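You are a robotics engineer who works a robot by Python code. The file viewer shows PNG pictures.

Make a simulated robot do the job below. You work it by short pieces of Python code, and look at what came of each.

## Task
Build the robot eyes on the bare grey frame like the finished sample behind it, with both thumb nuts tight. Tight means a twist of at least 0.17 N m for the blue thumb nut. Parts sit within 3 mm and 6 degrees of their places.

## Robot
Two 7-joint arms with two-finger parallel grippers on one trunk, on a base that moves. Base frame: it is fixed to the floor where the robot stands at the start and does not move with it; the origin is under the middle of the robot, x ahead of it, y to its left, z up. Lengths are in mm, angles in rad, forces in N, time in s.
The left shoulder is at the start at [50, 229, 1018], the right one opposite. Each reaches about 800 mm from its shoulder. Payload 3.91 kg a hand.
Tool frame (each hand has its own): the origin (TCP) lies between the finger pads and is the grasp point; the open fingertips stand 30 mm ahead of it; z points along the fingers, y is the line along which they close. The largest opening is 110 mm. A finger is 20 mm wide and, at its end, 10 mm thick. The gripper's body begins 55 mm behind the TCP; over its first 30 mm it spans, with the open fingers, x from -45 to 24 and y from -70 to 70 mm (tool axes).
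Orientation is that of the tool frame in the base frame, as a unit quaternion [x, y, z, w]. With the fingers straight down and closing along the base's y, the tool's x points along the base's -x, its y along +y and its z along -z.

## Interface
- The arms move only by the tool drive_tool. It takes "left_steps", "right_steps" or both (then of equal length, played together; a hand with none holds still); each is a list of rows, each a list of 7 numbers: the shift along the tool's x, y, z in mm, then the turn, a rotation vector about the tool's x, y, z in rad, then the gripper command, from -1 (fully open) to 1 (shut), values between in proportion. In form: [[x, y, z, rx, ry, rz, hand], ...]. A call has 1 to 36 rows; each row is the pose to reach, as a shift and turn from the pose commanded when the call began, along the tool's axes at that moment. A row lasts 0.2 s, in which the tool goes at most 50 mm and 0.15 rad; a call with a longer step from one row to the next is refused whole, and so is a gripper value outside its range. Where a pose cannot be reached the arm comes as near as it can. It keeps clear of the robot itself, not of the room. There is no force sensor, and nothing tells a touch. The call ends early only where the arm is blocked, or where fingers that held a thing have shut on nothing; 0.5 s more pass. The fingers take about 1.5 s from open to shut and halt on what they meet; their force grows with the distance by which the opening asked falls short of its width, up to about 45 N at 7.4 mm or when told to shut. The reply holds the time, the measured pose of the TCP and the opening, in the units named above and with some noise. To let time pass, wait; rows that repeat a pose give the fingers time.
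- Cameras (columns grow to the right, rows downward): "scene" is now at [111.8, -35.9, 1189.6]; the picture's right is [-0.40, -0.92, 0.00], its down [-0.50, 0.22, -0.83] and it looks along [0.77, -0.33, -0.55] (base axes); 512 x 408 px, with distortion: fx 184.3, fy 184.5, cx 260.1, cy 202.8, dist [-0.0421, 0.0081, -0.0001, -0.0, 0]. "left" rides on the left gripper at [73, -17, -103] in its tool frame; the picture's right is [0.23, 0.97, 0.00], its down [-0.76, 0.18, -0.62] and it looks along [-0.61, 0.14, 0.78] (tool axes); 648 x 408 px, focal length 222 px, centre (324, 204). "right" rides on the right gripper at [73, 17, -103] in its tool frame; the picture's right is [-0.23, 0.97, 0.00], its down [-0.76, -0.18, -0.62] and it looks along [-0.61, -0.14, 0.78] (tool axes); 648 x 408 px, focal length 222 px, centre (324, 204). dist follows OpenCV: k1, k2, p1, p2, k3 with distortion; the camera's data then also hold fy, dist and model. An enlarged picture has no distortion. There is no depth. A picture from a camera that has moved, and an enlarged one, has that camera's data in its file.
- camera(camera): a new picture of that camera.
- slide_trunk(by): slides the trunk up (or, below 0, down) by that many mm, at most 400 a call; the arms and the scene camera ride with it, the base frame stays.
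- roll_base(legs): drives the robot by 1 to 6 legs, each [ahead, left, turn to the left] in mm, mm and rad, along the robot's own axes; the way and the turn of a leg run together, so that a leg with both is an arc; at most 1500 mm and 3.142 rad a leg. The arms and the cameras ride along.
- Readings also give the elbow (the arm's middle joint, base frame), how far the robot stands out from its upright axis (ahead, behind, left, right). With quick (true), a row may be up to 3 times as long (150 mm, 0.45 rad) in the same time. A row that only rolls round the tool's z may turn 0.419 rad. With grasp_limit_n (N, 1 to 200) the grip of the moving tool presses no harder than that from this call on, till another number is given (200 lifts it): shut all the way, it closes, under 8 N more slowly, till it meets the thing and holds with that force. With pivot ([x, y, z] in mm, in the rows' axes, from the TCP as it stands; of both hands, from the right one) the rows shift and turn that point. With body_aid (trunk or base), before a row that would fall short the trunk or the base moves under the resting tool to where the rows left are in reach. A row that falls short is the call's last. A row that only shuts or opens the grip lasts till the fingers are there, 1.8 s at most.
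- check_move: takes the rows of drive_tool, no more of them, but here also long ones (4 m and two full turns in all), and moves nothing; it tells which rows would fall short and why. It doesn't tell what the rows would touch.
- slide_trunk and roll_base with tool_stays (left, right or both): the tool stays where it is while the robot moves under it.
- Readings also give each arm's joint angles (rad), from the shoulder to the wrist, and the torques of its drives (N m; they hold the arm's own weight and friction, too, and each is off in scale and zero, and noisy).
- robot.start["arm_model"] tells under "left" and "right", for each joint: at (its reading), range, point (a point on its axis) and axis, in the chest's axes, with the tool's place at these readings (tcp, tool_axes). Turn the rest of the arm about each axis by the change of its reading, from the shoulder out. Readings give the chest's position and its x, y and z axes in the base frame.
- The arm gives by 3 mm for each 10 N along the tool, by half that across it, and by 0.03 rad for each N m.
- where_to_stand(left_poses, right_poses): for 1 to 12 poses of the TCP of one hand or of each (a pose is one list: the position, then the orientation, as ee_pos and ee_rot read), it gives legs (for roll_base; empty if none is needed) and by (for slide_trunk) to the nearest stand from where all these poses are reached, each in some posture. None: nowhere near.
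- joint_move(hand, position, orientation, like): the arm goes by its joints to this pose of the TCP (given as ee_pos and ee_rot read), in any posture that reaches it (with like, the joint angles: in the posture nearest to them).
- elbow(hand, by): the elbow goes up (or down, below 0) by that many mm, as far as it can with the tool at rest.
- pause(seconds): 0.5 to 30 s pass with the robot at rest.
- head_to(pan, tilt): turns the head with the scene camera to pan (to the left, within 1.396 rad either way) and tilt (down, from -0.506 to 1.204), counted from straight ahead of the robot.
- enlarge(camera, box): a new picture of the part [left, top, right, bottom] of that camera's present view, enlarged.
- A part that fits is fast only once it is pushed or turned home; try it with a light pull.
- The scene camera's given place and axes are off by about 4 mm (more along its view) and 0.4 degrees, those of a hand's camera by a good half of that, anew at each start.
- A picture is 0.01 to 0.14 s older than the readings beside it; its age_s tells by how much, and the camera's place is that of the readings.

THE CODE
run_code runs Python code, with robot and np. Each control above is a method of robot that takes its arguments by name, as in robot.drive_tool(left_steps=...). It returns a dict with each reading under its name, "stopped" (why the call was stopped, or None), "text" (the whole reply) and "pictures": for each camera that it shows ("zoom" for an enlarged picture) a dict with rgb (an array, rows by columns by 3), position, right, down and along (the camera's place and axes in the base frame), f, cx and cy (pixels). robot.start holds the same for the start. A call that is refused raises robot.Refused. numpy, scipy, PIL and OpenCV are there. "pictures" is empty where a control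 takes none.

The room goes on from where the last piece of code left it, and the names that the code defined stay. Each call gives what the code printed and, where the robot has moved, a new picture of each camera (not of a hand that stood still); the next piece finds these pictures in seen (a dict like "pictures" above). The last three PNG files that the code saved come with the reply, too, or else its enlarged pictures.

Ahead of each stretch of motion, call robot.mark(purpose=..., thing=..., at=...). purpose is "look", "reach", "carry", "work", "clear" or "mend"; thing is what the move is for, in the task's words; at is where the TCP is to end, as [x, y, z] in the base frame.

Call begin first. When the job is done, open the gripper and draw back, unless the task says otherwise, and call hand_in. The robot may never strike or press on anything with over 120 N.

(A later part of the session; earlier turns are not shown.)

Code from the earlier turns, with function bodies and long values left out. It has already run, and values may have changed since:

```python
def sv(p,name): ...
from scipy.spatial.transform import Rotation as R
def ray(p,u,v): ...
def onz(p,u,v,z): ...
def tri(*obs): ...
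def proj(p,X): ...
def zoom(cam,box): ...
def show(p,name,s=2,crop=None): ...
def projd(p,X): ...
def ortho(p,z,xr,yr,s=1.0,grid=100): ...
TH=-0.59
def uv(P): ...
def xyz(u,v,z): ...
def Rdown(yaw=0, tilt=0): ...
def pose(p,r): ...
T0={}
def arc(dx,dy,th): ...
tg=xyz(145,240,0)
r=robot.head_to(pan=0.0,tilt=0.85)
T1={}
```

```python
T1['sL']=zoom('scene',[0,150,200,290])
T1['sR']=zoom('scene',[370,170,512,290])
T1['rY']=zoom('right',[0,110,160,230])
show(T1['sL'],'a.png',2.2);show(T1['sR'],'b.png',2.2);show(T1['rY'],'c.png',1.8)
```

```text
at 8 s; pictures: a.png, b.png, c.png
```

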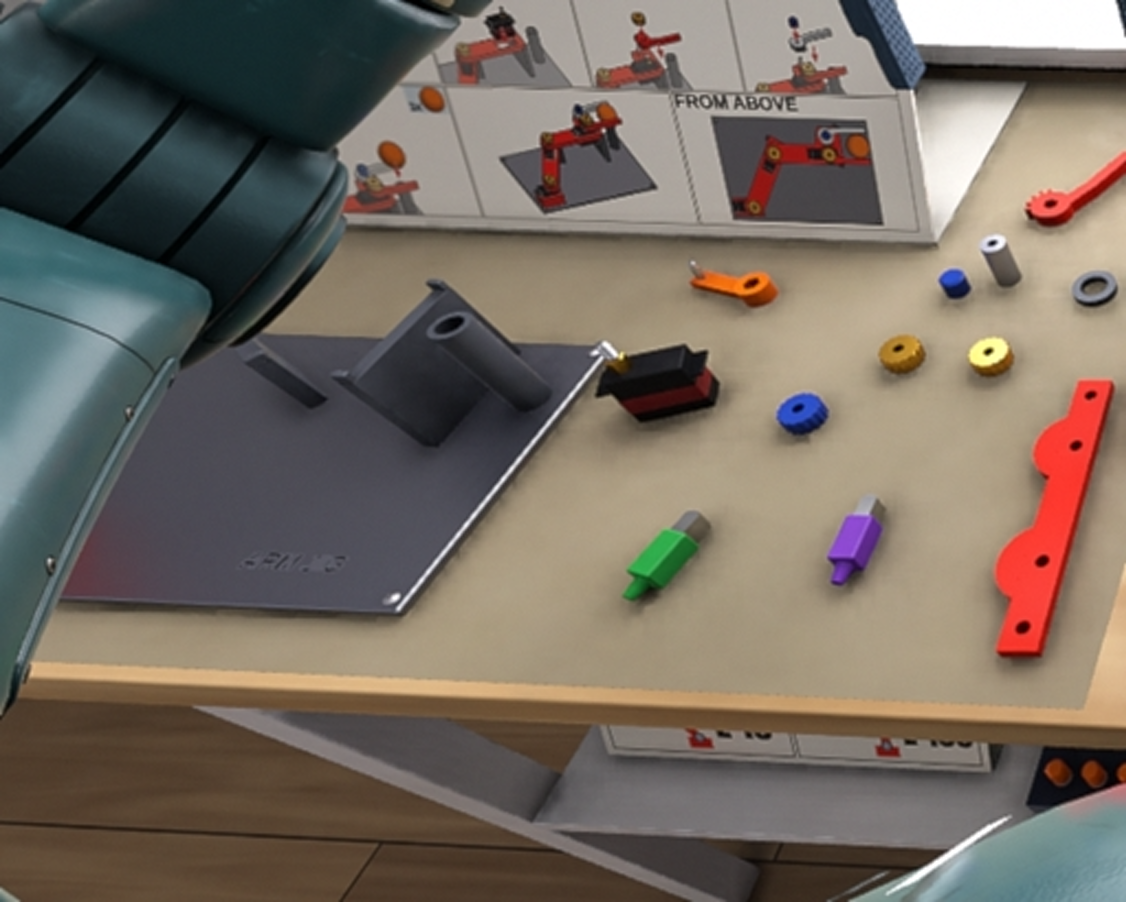

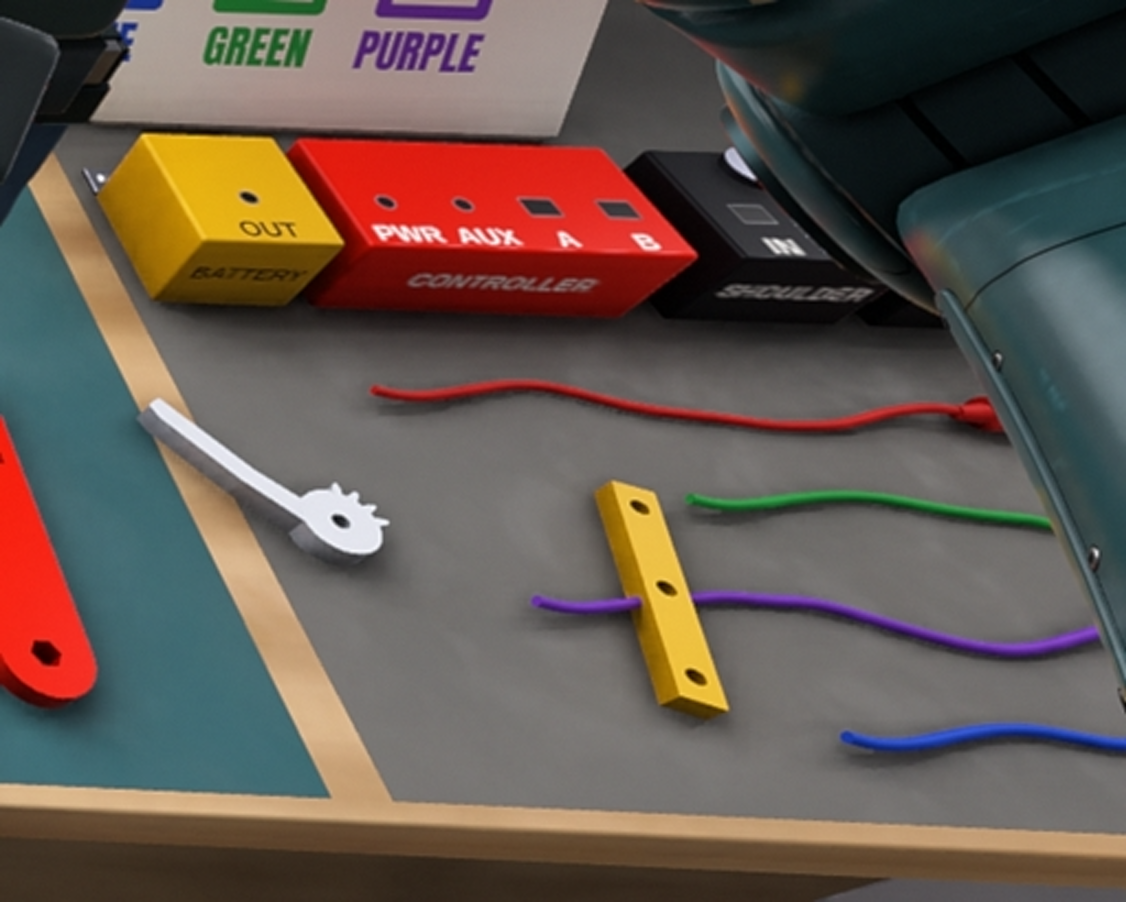

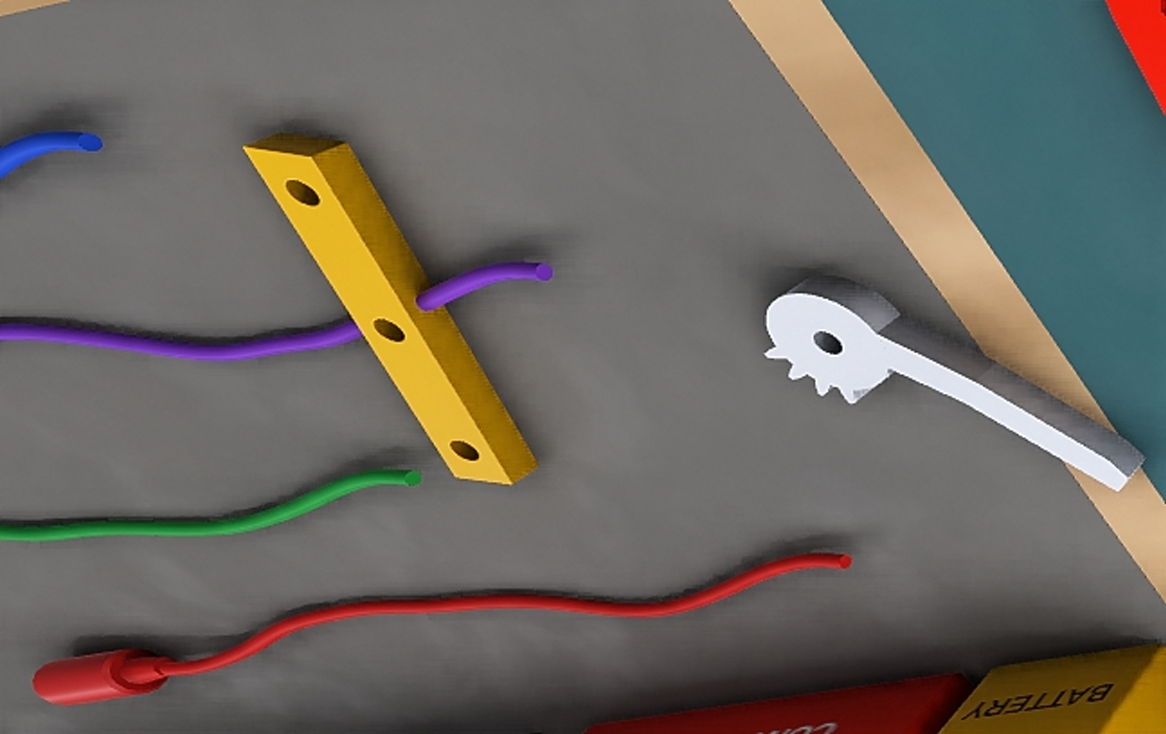

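```python
T1['sF']=zoom('scene',[208,205,293,273])
T1['rF']=zoom('right',[360,30,580,168])
T1['ls1']=zoom('left',[40,110,148,178])
show(T1['sF'],'a.png',2);show(T1['rF'],'b.png',2);show(T1['ls1'],'c.png',2)
for k in ('sF','rF','ls1','s','ls'): print(k,T1[k]['rgb'].shape,{a:(b.tolist() if hasattr(b,'tolist') else b) for a,b in T1[k].items() if a!='rgb'})
```

```text
sF (410, 512, 3) {'position': [321.1, 54.6, 1166.9], 'right': [-0.5106, -0.8598, 0.0], 'down': [-0.6464, 0.3839, -0.6594], 'along': [0.567, -0.3367, -0.7518], 'f': 1100.9, 'cx': 313.9, 'cy': -13.3, 'age_s': 0.043}
rF (408, 648, 3) {'position': [394.8, -114.8, 1026.9], 'right': [0.6905, 0.7233, -0.0002], 'down': [0.5658, -0.5401, 0.623], 'along': [0.4505, -0.4303, -0.7823], 'f': 653.3, 'cx': -106.0, 'cy': 513.3, 'age_s': 0.036}
ls1 (408, 648, 3) {'position': [708.2, 39.2, 1029.5], 'right': [0.3, 0.9539, 0.0012], 'down': [0.7453, -0.2351, 0.6239], 'along': [0.5955, -0.1863, -0.7814], 'f': 1330.7, 'cx': 1704.0, 'cy': 564.0, 'age_s': 0.043}
s (410, 512, 3) {'position': [321.1, 54.6, 1166.9], 'right': [-0.5106, -0.8598, 0.0], 'down': [-0.6464, 0.3839, -0.6594], 'along': [0.567, -0.3367, -0.7518], 'f': 1099.8, 'cx': 120.4, 'cy': 408.5, 'age_s': 0.043}
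ls (408, 648, 3) {'position': [708.2, 39.2, 1029.5], 'right': [0.3, 0.9539, 0.0012], 'down': [0.7453, -0.2351, 0.6239], 'along': [0.5955, -0.1863, -0.7814], 'f': 565.6, 'cx': 826.2, 'cy': 367.2, 'age_s': 0.043}
at 8 s; pictures: a.png, b.png, c.png
```

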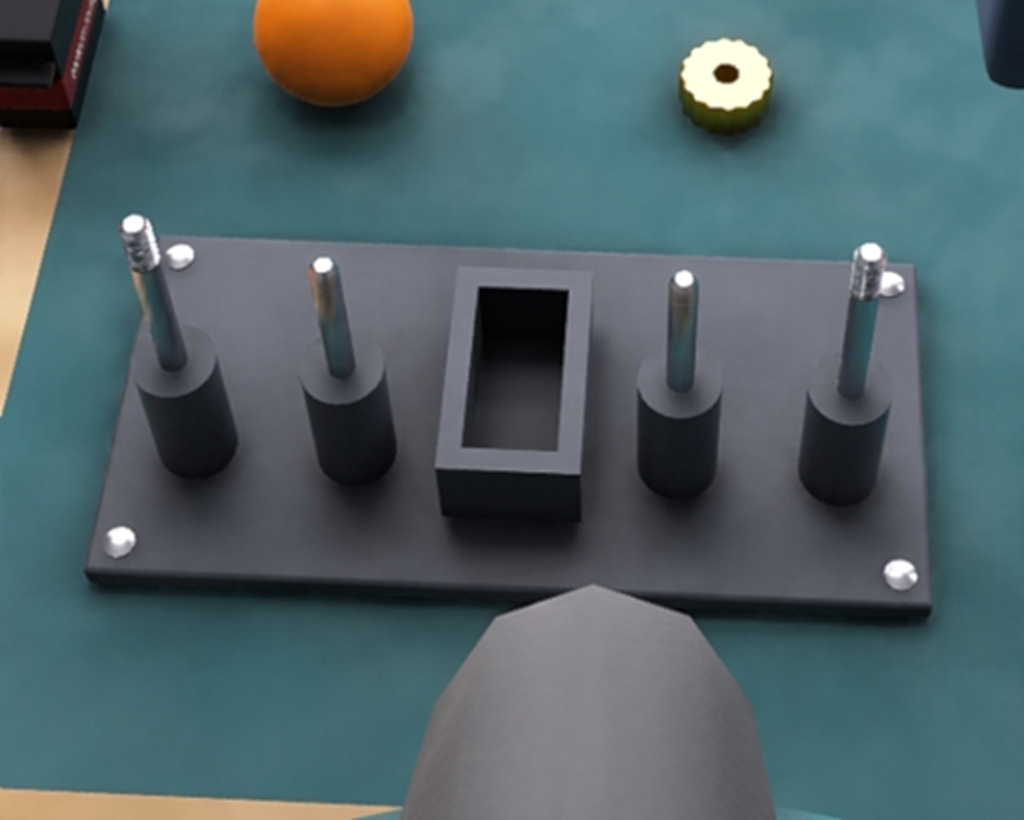

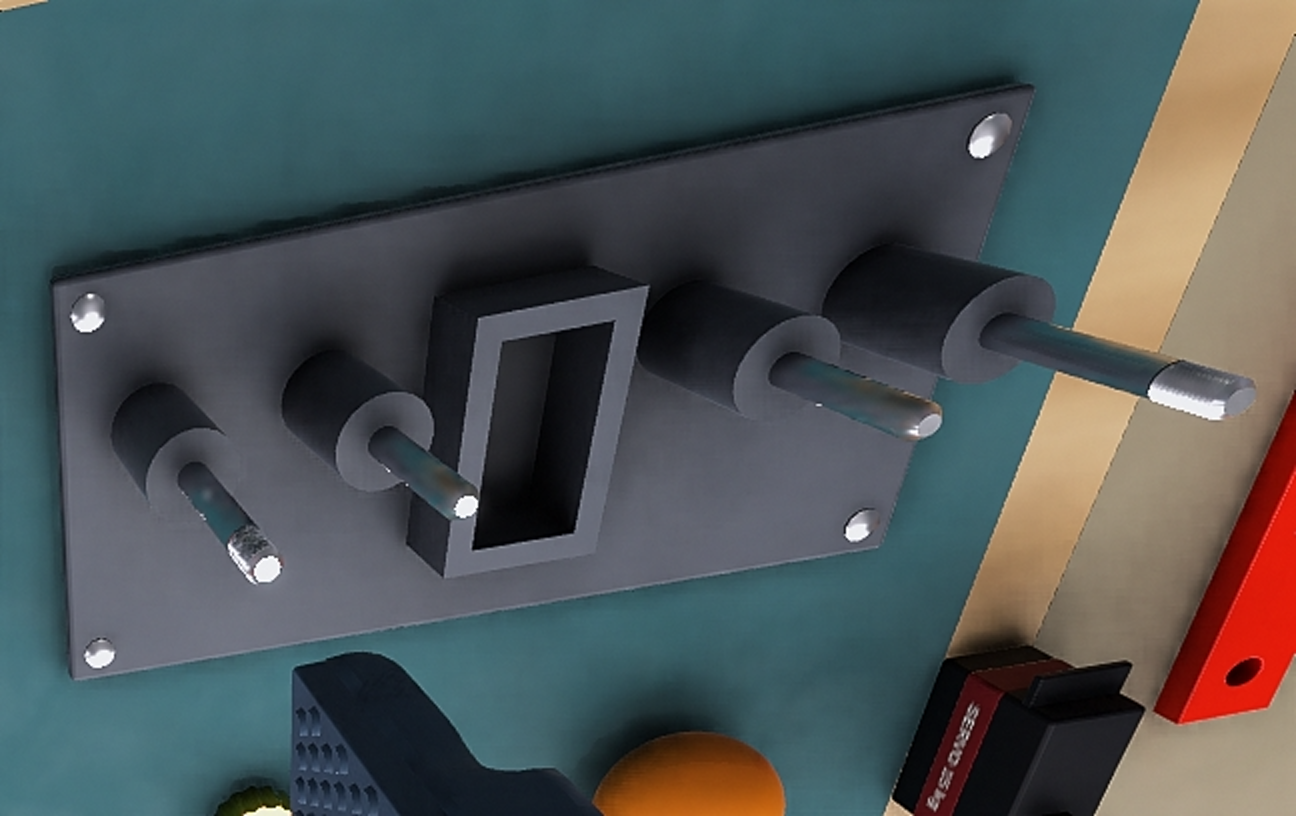

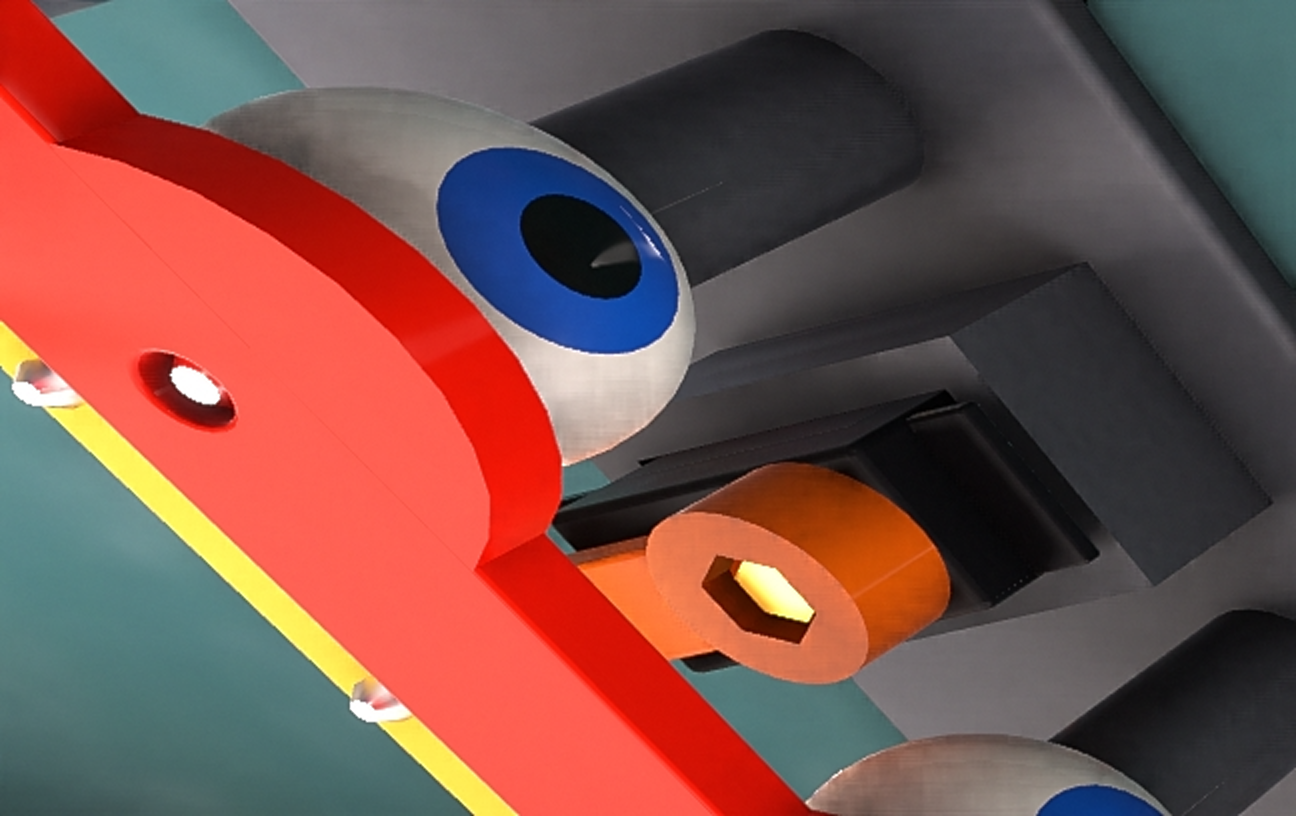

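```python
oS=dict(sFL=(120,542),sFR=(900,575),sBL=(180,256),sBR=(890,284),tL=(134,223),eL=(323,264),eR=(684,277),tR=(870,251),oFL=(436,468),oFR=(581,473),oBL=(457,266),oBR=(592,271),iFL=(462,447),iFR=(558,450),iBL=(478,287),iBR=(569,290))
oR=dict(sFR=(88,312),sBR=(99,653),sFL=(989,135),sBL=(861,525),tR=(266,568),eR=(465,505),eL=(928,425),tL=(1240,402),oFR=(478,318),oFL=(648,286),oBL=(596,553),oBR=(445,577),iFR=(502,341),iFL=(614,321),iBL=(574,532),iBR=(471,550))
for k in oS:
    X,e=tri((T1['sF'],oS[k][0]/2,oS[k][1]/2),(T1['rF'],oR[k][0]/2,oR[k][1]/2)); print(k,uv(X),e)
from scipy.optimize import least_squares
def pert(p,d):
    q=dict(p); Rr=R.from_rotvec(d[3:6]).as_matrix()
    q['position']=p['position']+d[:3]
    for k in('right','down','along'): q[k]=Rr@p[k]
    return q
def fmodel(g):
    sb,sf,sr,sz,tb,tz,eb,ez,ob,of,orr,oz,w=g
    return dict(sFL=(sf,sb,sz),sFR=(sf,-sb,sz),sBL=(sr,sb,sz),sBR=(sr,-sb,sz),tL=(0,tb,tz),tR=(0,-tb,tz),eL=(0,eb,ez),eR=(0,-eb,ez),
      oFL=(of,ob,oz),oFR=(of,-ob,oz),oBL=(orr,ob,oz),oBR=(orr,-ob,oz),iFL=(of+w,ob-w,oz),iFR=(of+w,-ob+w,oz),iBL=(orr-w,ob-w,oz),iBR=(orr-w,-ob+w,oz))
def place(P,fp): return R.from_euler('z',fp[2]).apply(np.array(P,float))+np.array([fp[0],fp[1],0])
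def res(x):
    m=fmodel(x[:13]);out=[]
    for p,o,d,sg in((T1['sF'],oS,x[16:22],1),(T1['rF'],oR,x[22:28],0.55)):
        q=pert(p,d)
        for k in o: out+=list((proj(q,place(m[k],x[13:16]))-np.array(o[k])/2)/0.6)
        out+=list(d[:3]/(3*sg))+list(d[3:]/(0.005*sg))
    return np.array(out)
x0=np.r_[85,-28,46,728,72,800,36,785,16,-16,36,746,5,540,-45,TH,np.zeros(12)]
s=least_squares(res,x0);print(s.cost,s.x[:13],uv([*s.x[13:15],0]),s.x[15],s.x[16:19],np.degrees(s.x[19:22]),s.x[22:25],np.degrees(s.x[25:28]))
```

```text
sFL [453.09 346.44 725.31] [0.13, 0.13]
sFR [454.85 176.65 723.61] [0.51, 0.51]
sBL [527.86 347.51 724.38] [0.13, 0.13]
sBR [529.74 177.04 722.95] [0.46, 0.46]
tL [478.54 334.01 811.09] [0.44, 0.44]
eL [479.04 298.12 798.44] [0.15, 0.15]
eR [479.84 225.93 797.86] [0.21, 0.21]
tR [480.6  189.9  808.76] [0.23, 0.23]
oFL [463.66 277.21 745.52] [0.07, 0.07]
oFR [463.81 246.24 745.87] [0.08, 0.08]
oBL [514.92 278.12 745.31] [0.01, 0.01]
oBR [514.96 247.17 745.35] [0.25, 0.25]
iFL [468.84 272.17 745.58] [0.0, 0.0]
iFR [468.82 251.45 746.  ] [0.19, 0.19]
iBL [509.64 272.78 745.07] [0.06, 0.06]
iBR [510.12 252.12 744.64] [0.17, 0.17]
9.460001986082679 [ 84.7  -25.09  48.81 726.08  71.79 812.22  35.89 800.13  15.33 -15.44  35.01 747.59   5.08] [477.92 260.16   0.  ] -0.5834811372963542 [ 0.41 -1.3   1.75] [ 0.12  0.24 -0.16] [-0.13  0.39 -0.53] [-0.11  0.09  0.05]
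at 8 s; pictures: none, as the robot has not moved
```

```python
def zat(cam,X,k=6,full=None):
    full=full or robot.camera(camera=cam)['pictures'][cam]
    H,W=full['rgb'].shape[:2]; c=projd(full,np.array(X,float)); w,h=W/k,H/k
    l=min(max(c[0]-w/2,0),W-w); t=min(max(c[1]-h/2,0),H-h)
    return zoom(cam,[l,t,l+w,t+h])
T1['sServo']=zat('scene',xyz(610,410,740))
T1['lServo']=zoom('left',[232,0,340,68])
T1['sFing']=zoom('scene',[125,85,225,165])
show(T1['sServo'],'a.png',2);show(T1['lServo'],'b.png',2);show(T1['sFing'],'c.png',2)
```

```text
at 8 s; pictures: a.png, b.png, c.png
```

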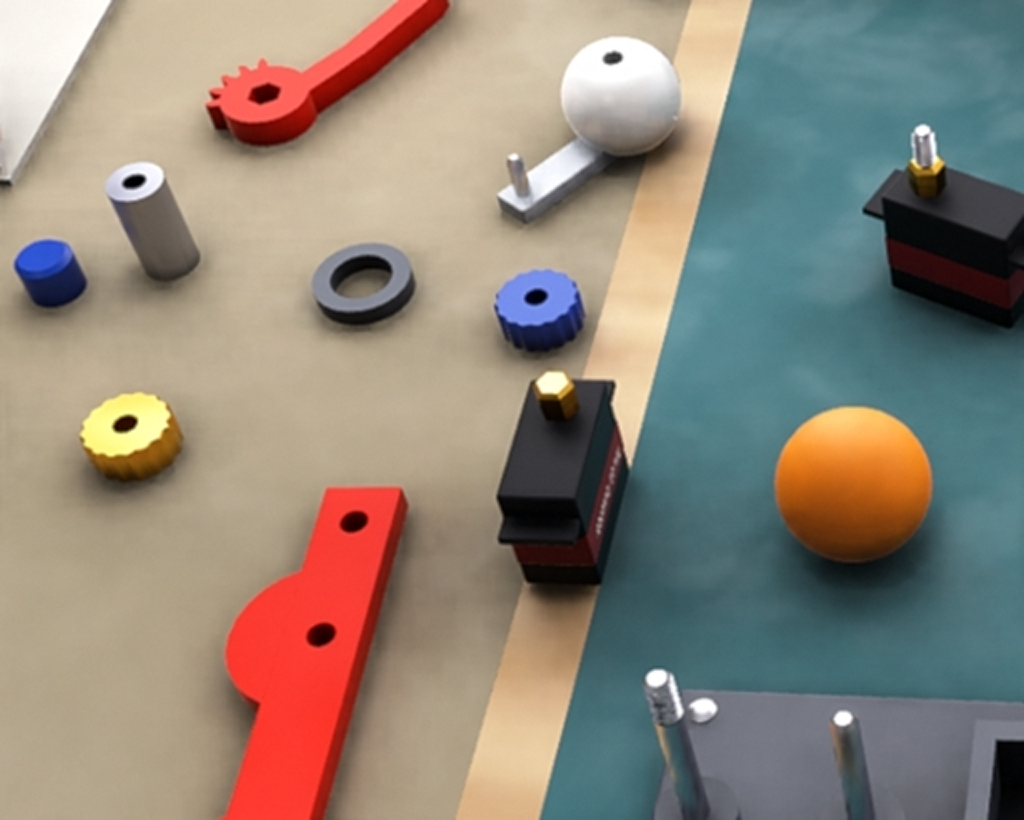

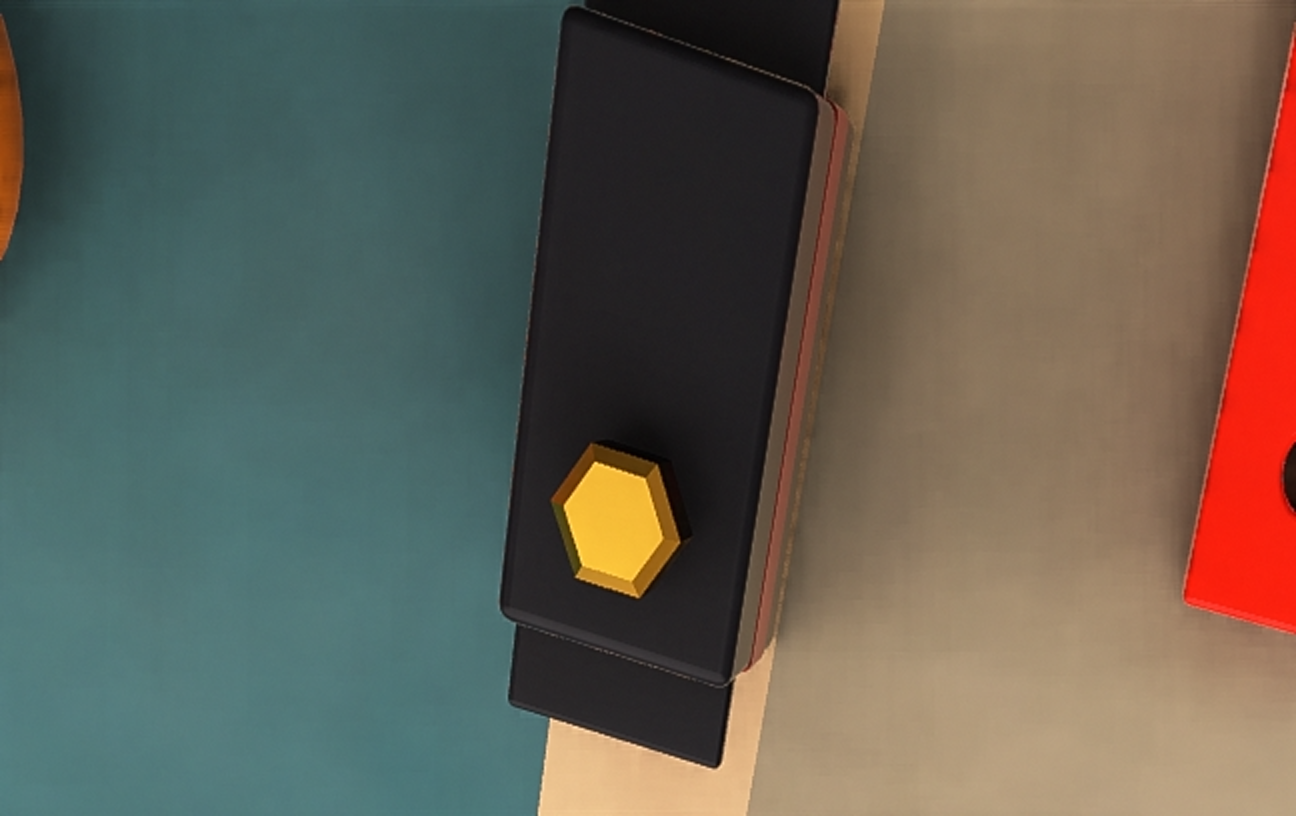

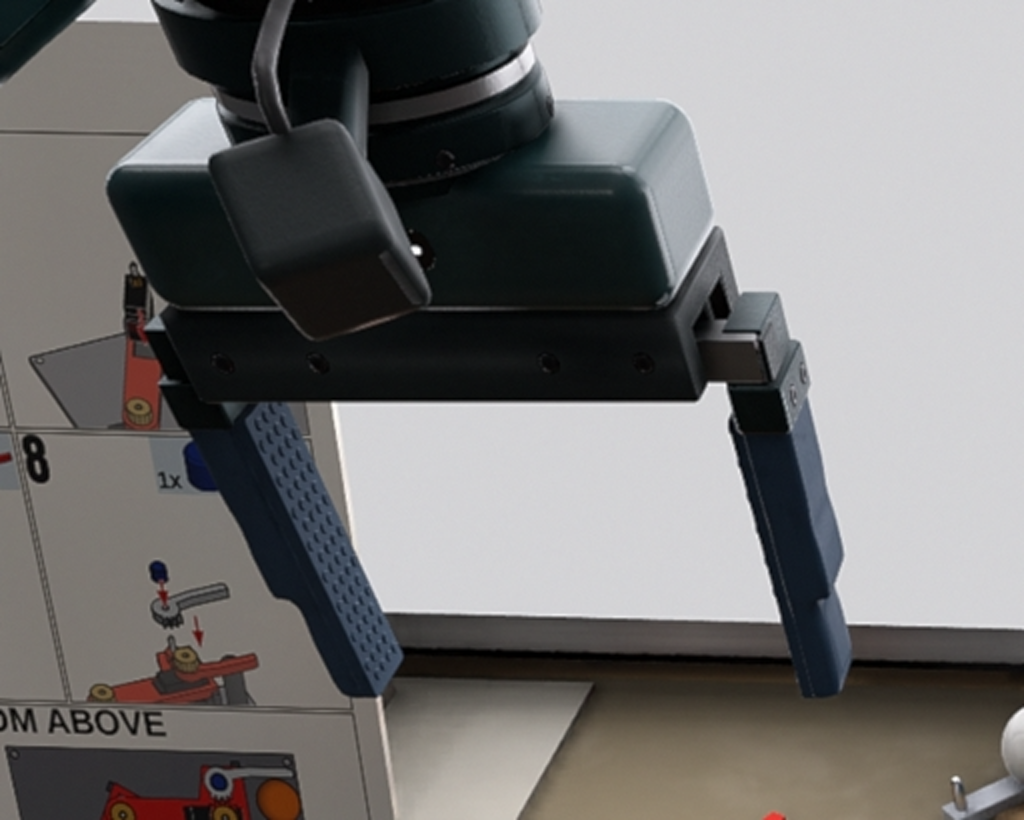

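```python
def O(k,x,y,s): return (T1[k],x/s,y/s)
def O0(k,x,y,s): return (T0[k],x/s,y/s)
pts=dict(
 shaft=[O('sServo',554,382,2),O('lServo',616,521,2),O0('b',466,511,2)],
 svFL=[O('sServo',499,494,2),O('lServo',819,91,2)],
 svFR=[O('sServo',579,496,2),O('lServo',564,6,2)],
 nut1=[O('sServo',536,296,2),O('lA',427,657,1.8),O0('b',505,470,2)],
 gold=[O('sServo',125,424,2),O('lA',977,532,1.8),O0('b',153,533,2)],
 spacer=[O('sServo',134,180,2),O('lC',916,254,1.8),O0('b',220,356,2)],
 eye1=[O('sServo',613,57,2),O('lC',311,355,1.8),O0('b',620,299,2)],
 pin1=[O('sServo',514,157,2),O('lC',448,231,1.8),O0('b',523,367,2)],
 eye2=[O('all',315,195,2.2),O('lC',161,649,1.8),O0('b',785,172,2)],
 pin2=[O('all',275,224,2.2),O('lC',295,572,1.8),O0('b',691,222,2)],
 browh=[O('sServo',354,521,2),O('lA',687,241,1.8),O0('b',300,617,2)],
 nut2=[O('sL',799,407,2.2),O('lB',519,144,1.8)],
 horn=[O('sL',752,284,2.2),O('lB',511,620,1.8)],
 hornpin=[O('sL',693,264,2.2),O('lB',622,693,1.8)],
 snut=[O('s',638,382,2.2),O('ls',39,262,2)],
 seye1=[O('s',558,341,2.2),O('ls',286,419,2)],
 seye2=[O('s',424,195,2.2),O('ls',559,689,2)],
 spin1=[O('s',688,362,2.2),O('ls',216,421,2)],
 spin2=[O('s',618,289,2.2),O('ls',359,554,2)],
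 spin3=[O('s',552,220,2.2),O('ls',483,671,2)],
 sscr=[O('s',541,706,2.2),O('ls',477,71,2)],
 link1=[O('sR',695,677,2.2),O('rY',302,192,1.8)],
 link2=[O('sR',666,588,2.2),O('rY',389,330,1.8)],
 link3=[O('sR',640,507,2.2),O('rY',464,451,1.8)],
)
P1={}
for k,o in pts.items():
    X,e=tri(*o[:2]);P1[k]=X; print(k,uv(X),e, (uv(tri(*o)[0]),tri(*o)[1]) if len(o)>2 else '')
```

```text
shaft [590.39 391.49 770.52] [2.24, 2.24] (array([591.09, 390.89, 770.53]), [1.37, 3.12, 1.78])
svFL [560.88 400.22 762.01] [2.6, 2.6] 
svFR [561.63 380.89 761.37] [2.65, 2.65] 
nut1 [651.93 417.83 737.46] [2.19, 2.19] (array([652.68, 417.31, 737.34]), [1.36, 3.03, 1.67])
gold [598.79 514.55 738.93] [2.03, 2.03] (array([599.27, 514.19, 738.66]), [1.46, 2.62, 1.19])
spacer [668.79 529.92 761.1 ] [2.03, 2.03] (array([669.69, 529.6 , 760.51]), [1.24, 2.84, 1.63])
eye1 [733.45 410.26 755.83] [2.32, 2.32] (array([734.09, 409.73, 756.37]), [1.38, 3.3, 1.98])
pin1 [699.37 433.84 745.98] [2.16, 2.16] (array([700.15, 433.28, 746.16]), [1.24, 3.11, 1.92])
eye2 [836.64 386.28 753.84] [2.18, 2.18] (array([836.18, 385.86, 755.66]), [1.22, 3.28, 2.28])
pin2 [807.78 416.52 744.13] [2.37, 2.37] (array([807.72, 415.94, 745.61]), [1.39, 3.45, 2.24])
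browh [572.2  446.36 735.13] [2.13, 2.13] (array([572.74, 445.89, 734.98]), [1.44, 2.83, 1.41])
nut2 [551.3  604.49 740.93] [2.25, 2.25] 
horn [643.7  679.91 742.72] [1.95, 1.95] 
hornpin [651.01 716.86 751.31] [1.95, 1.95] 
snut [708.82 161.87 816.03] [1.66, 1.66] 
seye1 [740.23 178.89 804.33] [1.74, 1.74] 
seye2 [803.43 212.82 804.24] [1.75, 1.75] 
spin1 [759.54 142.97 785.41] [1.62, 1.62] 
spin2 [790.64 159.84 785.32] [1.92, 1.92] 
spin3 [822.93 176.68 784.87] [2.02, 2.02] 
sscr [685.22 178.37 731.48] [1.86, 1.86] 
link1 [ 447.96 -269.53  733.64] [0.53, 0.53] 
link2 [ 481.17 -280.98  734.05] [0.33, 0.33] 
link3 [ 514.24 -292.55  734.52] [0.19, 0.19]
at 8 s; pictures: none, as the robot has not moved
```

```python
T1['lf1']=zoom('left',[135,128,285,223]);T1['lf2']=zoom('left',[375,168,535,269]);T1['lfull']=zoom('left',[70,100,570,415-7])
show(T1['lf1'],'a.png',2);show(T1['lf2'],'b.png',2);show(T1['lfull'],'c.png',2)
```

```text
at 8 s; pictures: a.png, b.png, c.png
```

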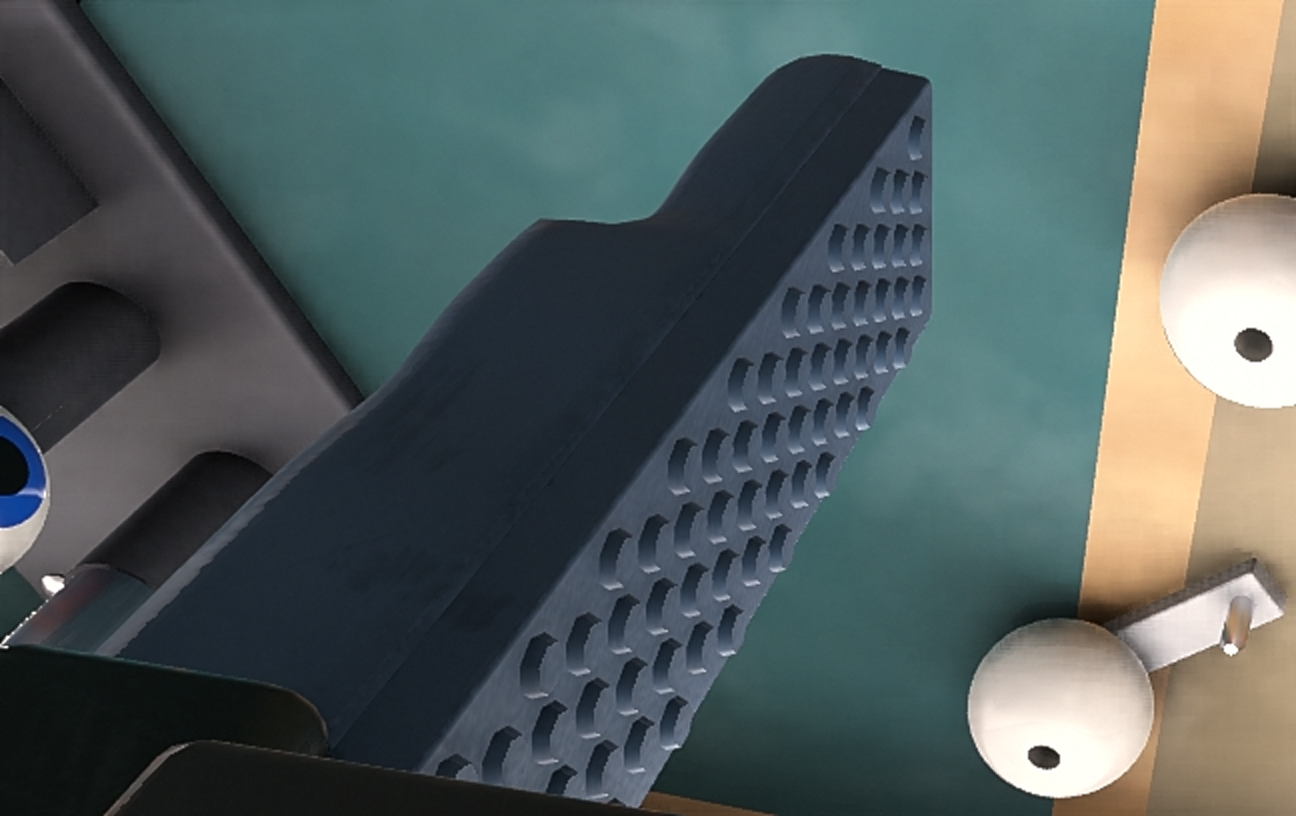

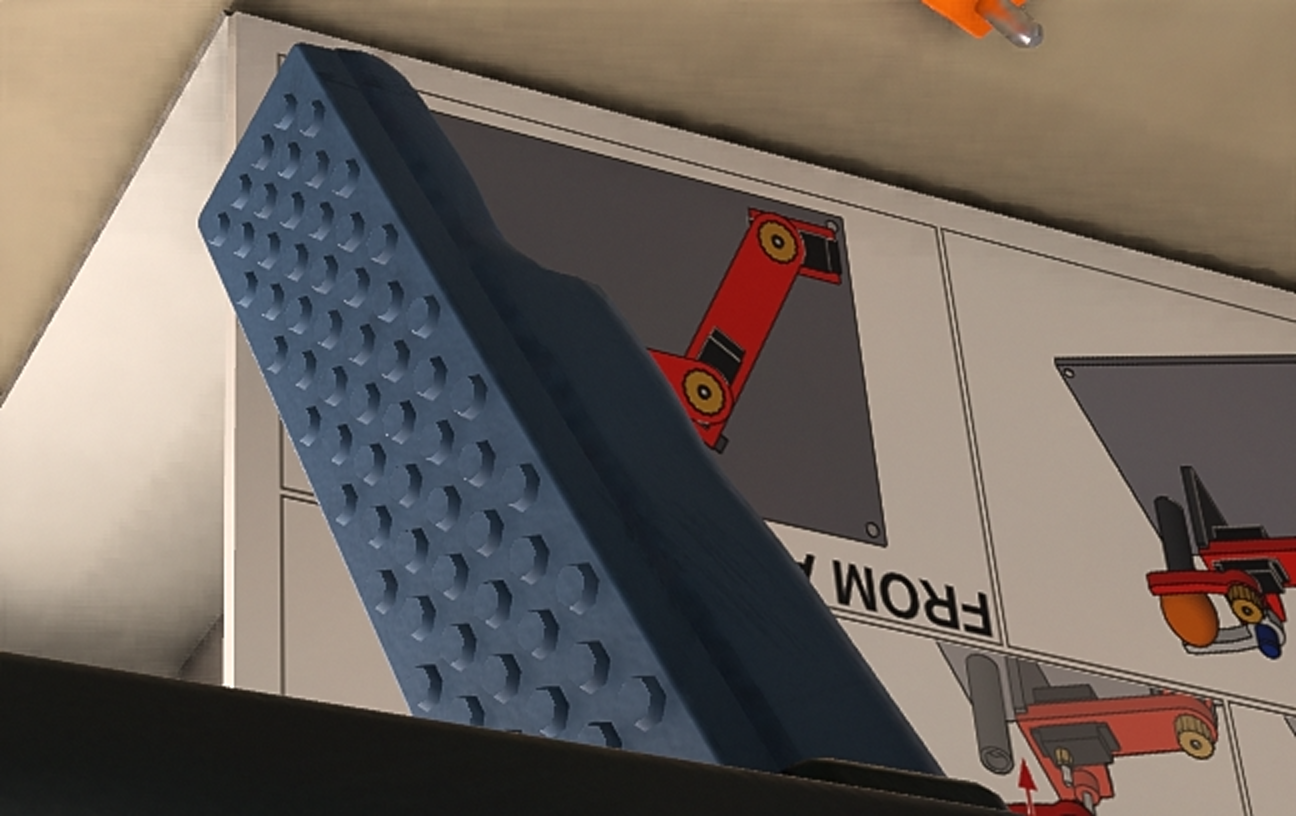

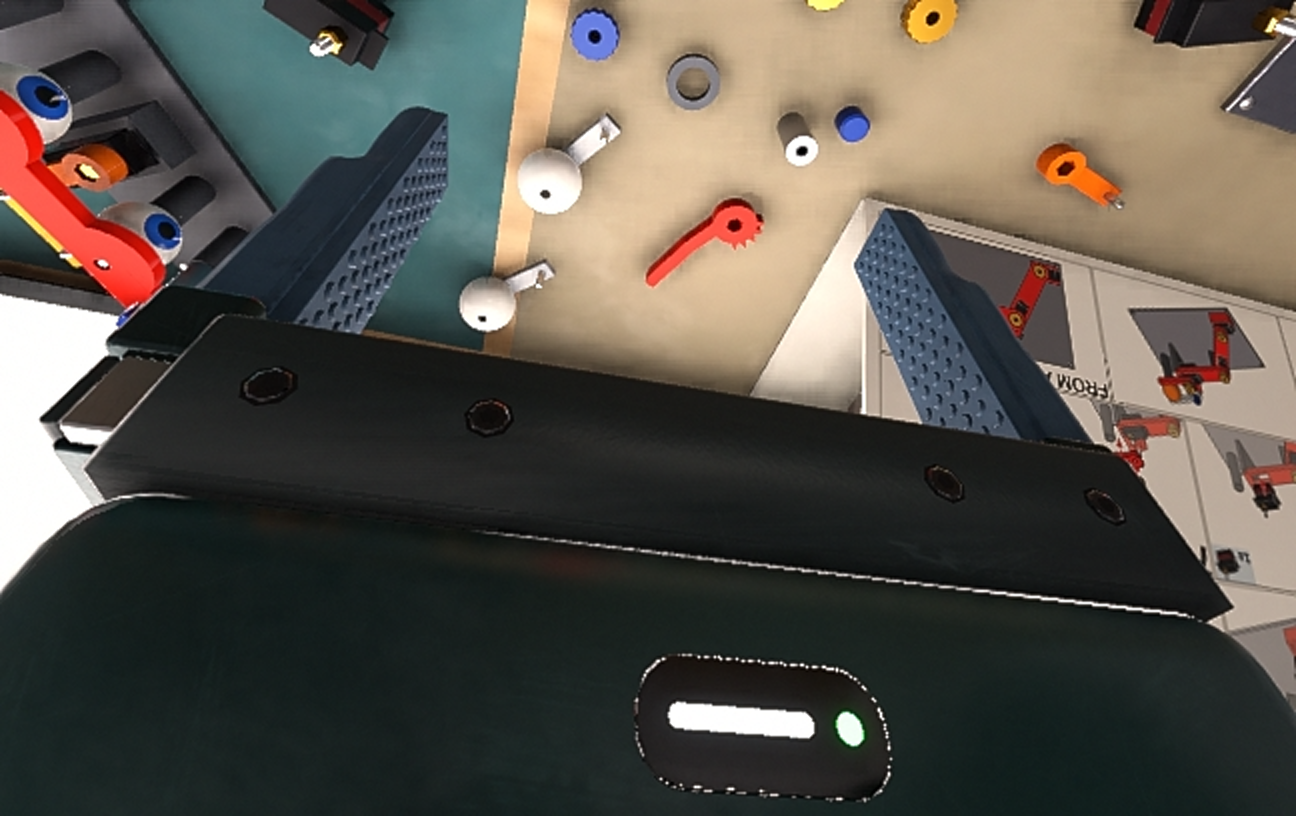

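```python
np.set_printoptions(precision=3,suppress=True,linewidth=160)
st=r
def camtool(rd,p,h):
    Rt=R.from_quat(rd[h+'_ee_rot']).as_matrix()
    return Rt.T@(p['position']-np.array(rd[h+'_ee_pos'])),Rt.T@np.c_[p['right'],p['down'],p['along']]
rd1=robot.camera(camera='left'); print(rd1.keys())
for h in('left','right'):
    a=camtool(robot.start,robot.start['pictures'][h],h);print(a[0],'\n',np.round(a[1],4).tolist())
    a=camtool(st,T1['lA' if h=='left' else 'rF'],h);print(a[0],'\n',np.round(a[1],4).tolist())
T1['rf1']=zoom('right',[130,170,290,271]);T1['rf2']=zoom('right',[385,135,535,230])
show(T1['rf1'],'a.png',2);show(T1['rf2'],'b.png',2)
```

```text
dict_keys(['stopped', 'text', 'taken', 'pictures'])
[  74.104  -14.9   -101.952] 
 [[0.2285, -0.76, -0.6085], [0.9735, 0.1787, 0.1424], [0.0006, -0.6248, 0.7807]]
[  74.772  -17.196 -104.1  ] 
 [[0.2279, -0.7611, -0.6073], [0.9737, 0.1774, 0.1431], [-0.0012, -0.6239, 0.7814]]
[  71.9   16.8 -102.3] 
 [[-0.228, -0.7611, -0.6072], [0.9736, -0.1776, -0.1429], [0.0009, -0.6238, 0.7816]]
[  71.6     17.253 -102.529] 
 [[-0.2261, -0.7616, -0.6072], [0.9741, -0.1757, -0.1426], [0.002, -0.6237, 0.7817]]
at 8 s; pictures: a.png, b.png
```

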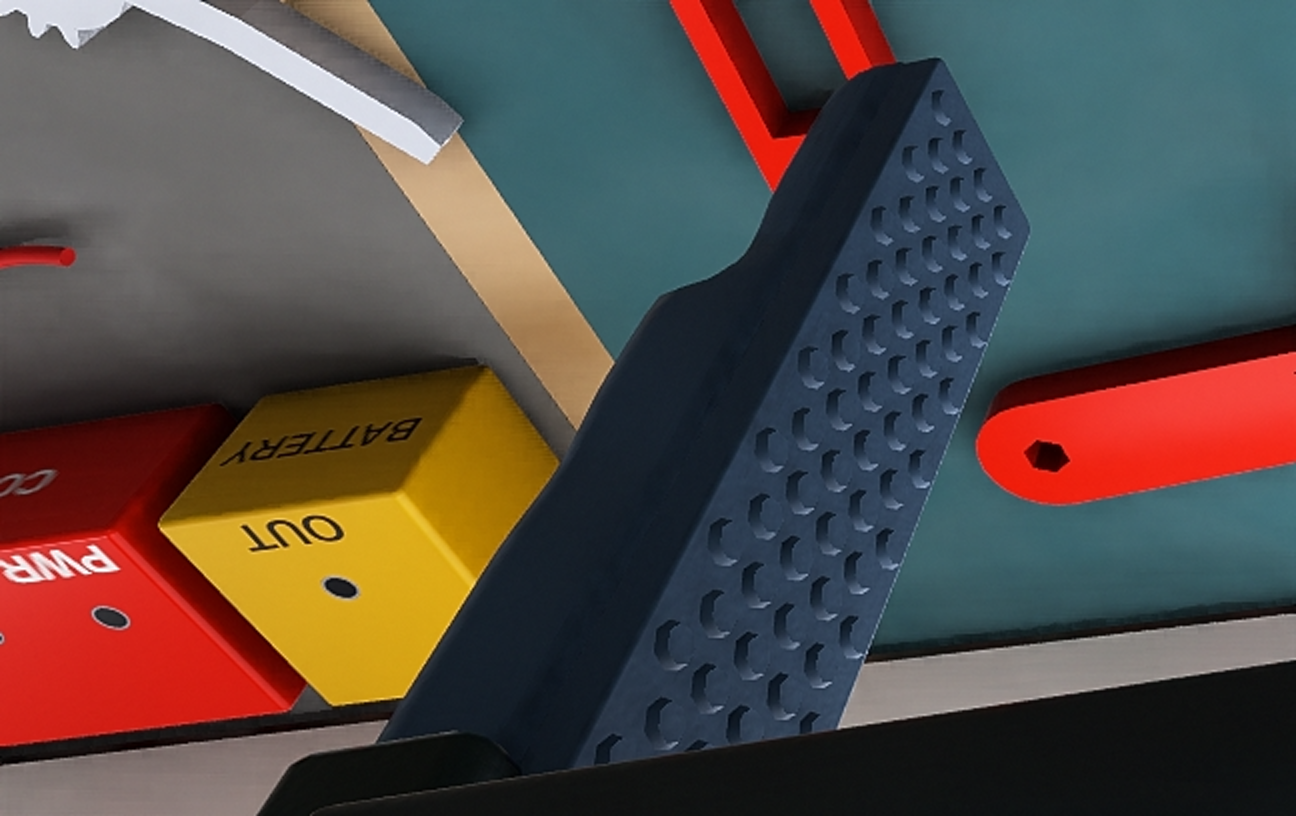

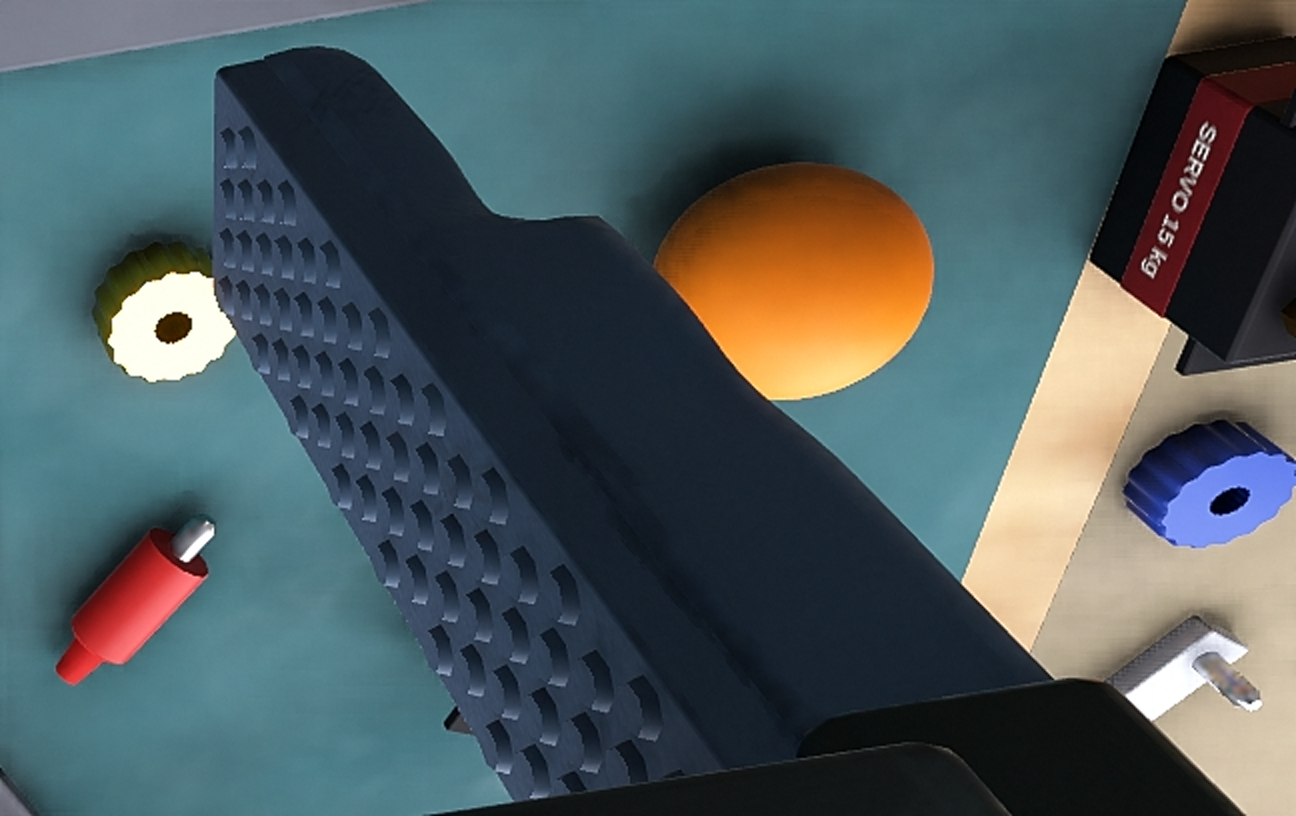

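```python
def nomcam(h):
    s=1 if h=='left' else -1
    al=np.array([-0.6075,0.1427*s,0.7813]);al/=np.linalg.norm(al)
    ri=np.array([0.1427*s,0.6075,0]);ri/=np.linalg.norm(ri)
    return np.array([73.,-17.1*s,-102.7]),np.c_[ri,np.cross(al,ri),al]
def withpose(p,pos,M):
    q=dict(p);q['position']=np.array(pos,float);q['right'],q['down'],q['along']=M[:,0].copy(),M[:,1].copy(),M[:,2].copy();return q
def linedist(q,A,B,pt):
    a,b=proj(q,A),proj(q,B);d=(b-a)/np.linalg.norm(b-a);w=np.array(pt)-a;return d[0]*w[1]-d[1]*w[0]
FO={'left':[('lf1',-1,(931,79),(931,320),(421,772),(641,806)),('lf2',1,(294,42),(197,222),(722,765),(414,716))],
    'right':[('rf1',-1,(940,57),(1031,232),(577,766),(840,727)),('rf2',1,(216,70),(215,303),(727,767),(513,799))]}
def mres(x):
    out=[];hw,yy,zt=x[12:15]
    for i,h in enumerate(('left','right')):
        d=x[6*i:6*i+6];p0,M0=nomcam(h)
        for k,s,c1,c2,e1,e2 in FO[h]:
            q=withpose(T1[k],p0+d[:3],R.from_rotvec(d[3:]).as_matrix()@M0)
            out+=list((proj(q,[hw,s*yy,zt])-np.array(c1)/2)/0.8)+list((proj(q,[-hw,s*yy,zt])-np.array(c2)/2)/0.8)
            out+=[linedist(q,[hw,s*yy,zt],[hw,s*yy,-20],np.array(e1)/2)/1.5,linedist(q,[-hw,s*yy,zt],[-hw,s*yy,-20],np.array(e2)/2)/1.0]
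        out+=list(d[:3]/1.7)+list(d[3:]/0.003)
    out+=[(hw-10)/0.3,(yy-55.5)/0.4,(zt-30)/0.4]
    return np.array(out)
s=least_squares(mres,np.r_[np.zeros(12),10,55.5,30]);print(s.cost,s.x[:3],np.degrees(s.x[3:6]),s.x[6:9],np.degrees(s.x[9:12]),s.x[12:]);print(s.fun)
print(np.sqrt(np.diag(np.linalg.inv(s.jac.T@s.jac))))
```

```text
16.366737259206843 [-1.15  -2.083  2.177] [ 0.091 -0.018  0.236] [ 4.549 -1.166 -0.096] [ 0.05   0.001 -0.272] [ 9.737 55.562 29.885]
[ 0.09   0.271 -0.286 -0.881 -0.332  0.818  0.684 -0.49  -1.212  0.944  0.874 -0.74  -0.676 -1.225  1.28   0.529 -0.104  1.371  0.157  0.807  0.483  0.603
 -1.189  0.064  0.695  1.064 -0.42  -2.26   0.187 -0.383  2.676 -0.686 -0.056  0.291  0.007 -1.581 -0.877  0.154 -0.288]
[0.432 0.276 0.76  0.001 0.002 0.001 0.465 0.284 0.773 0.001 0.002 0.001 0.066 0.297 0.386]
at 8 s; pictures: none, as the robot has not moved
```

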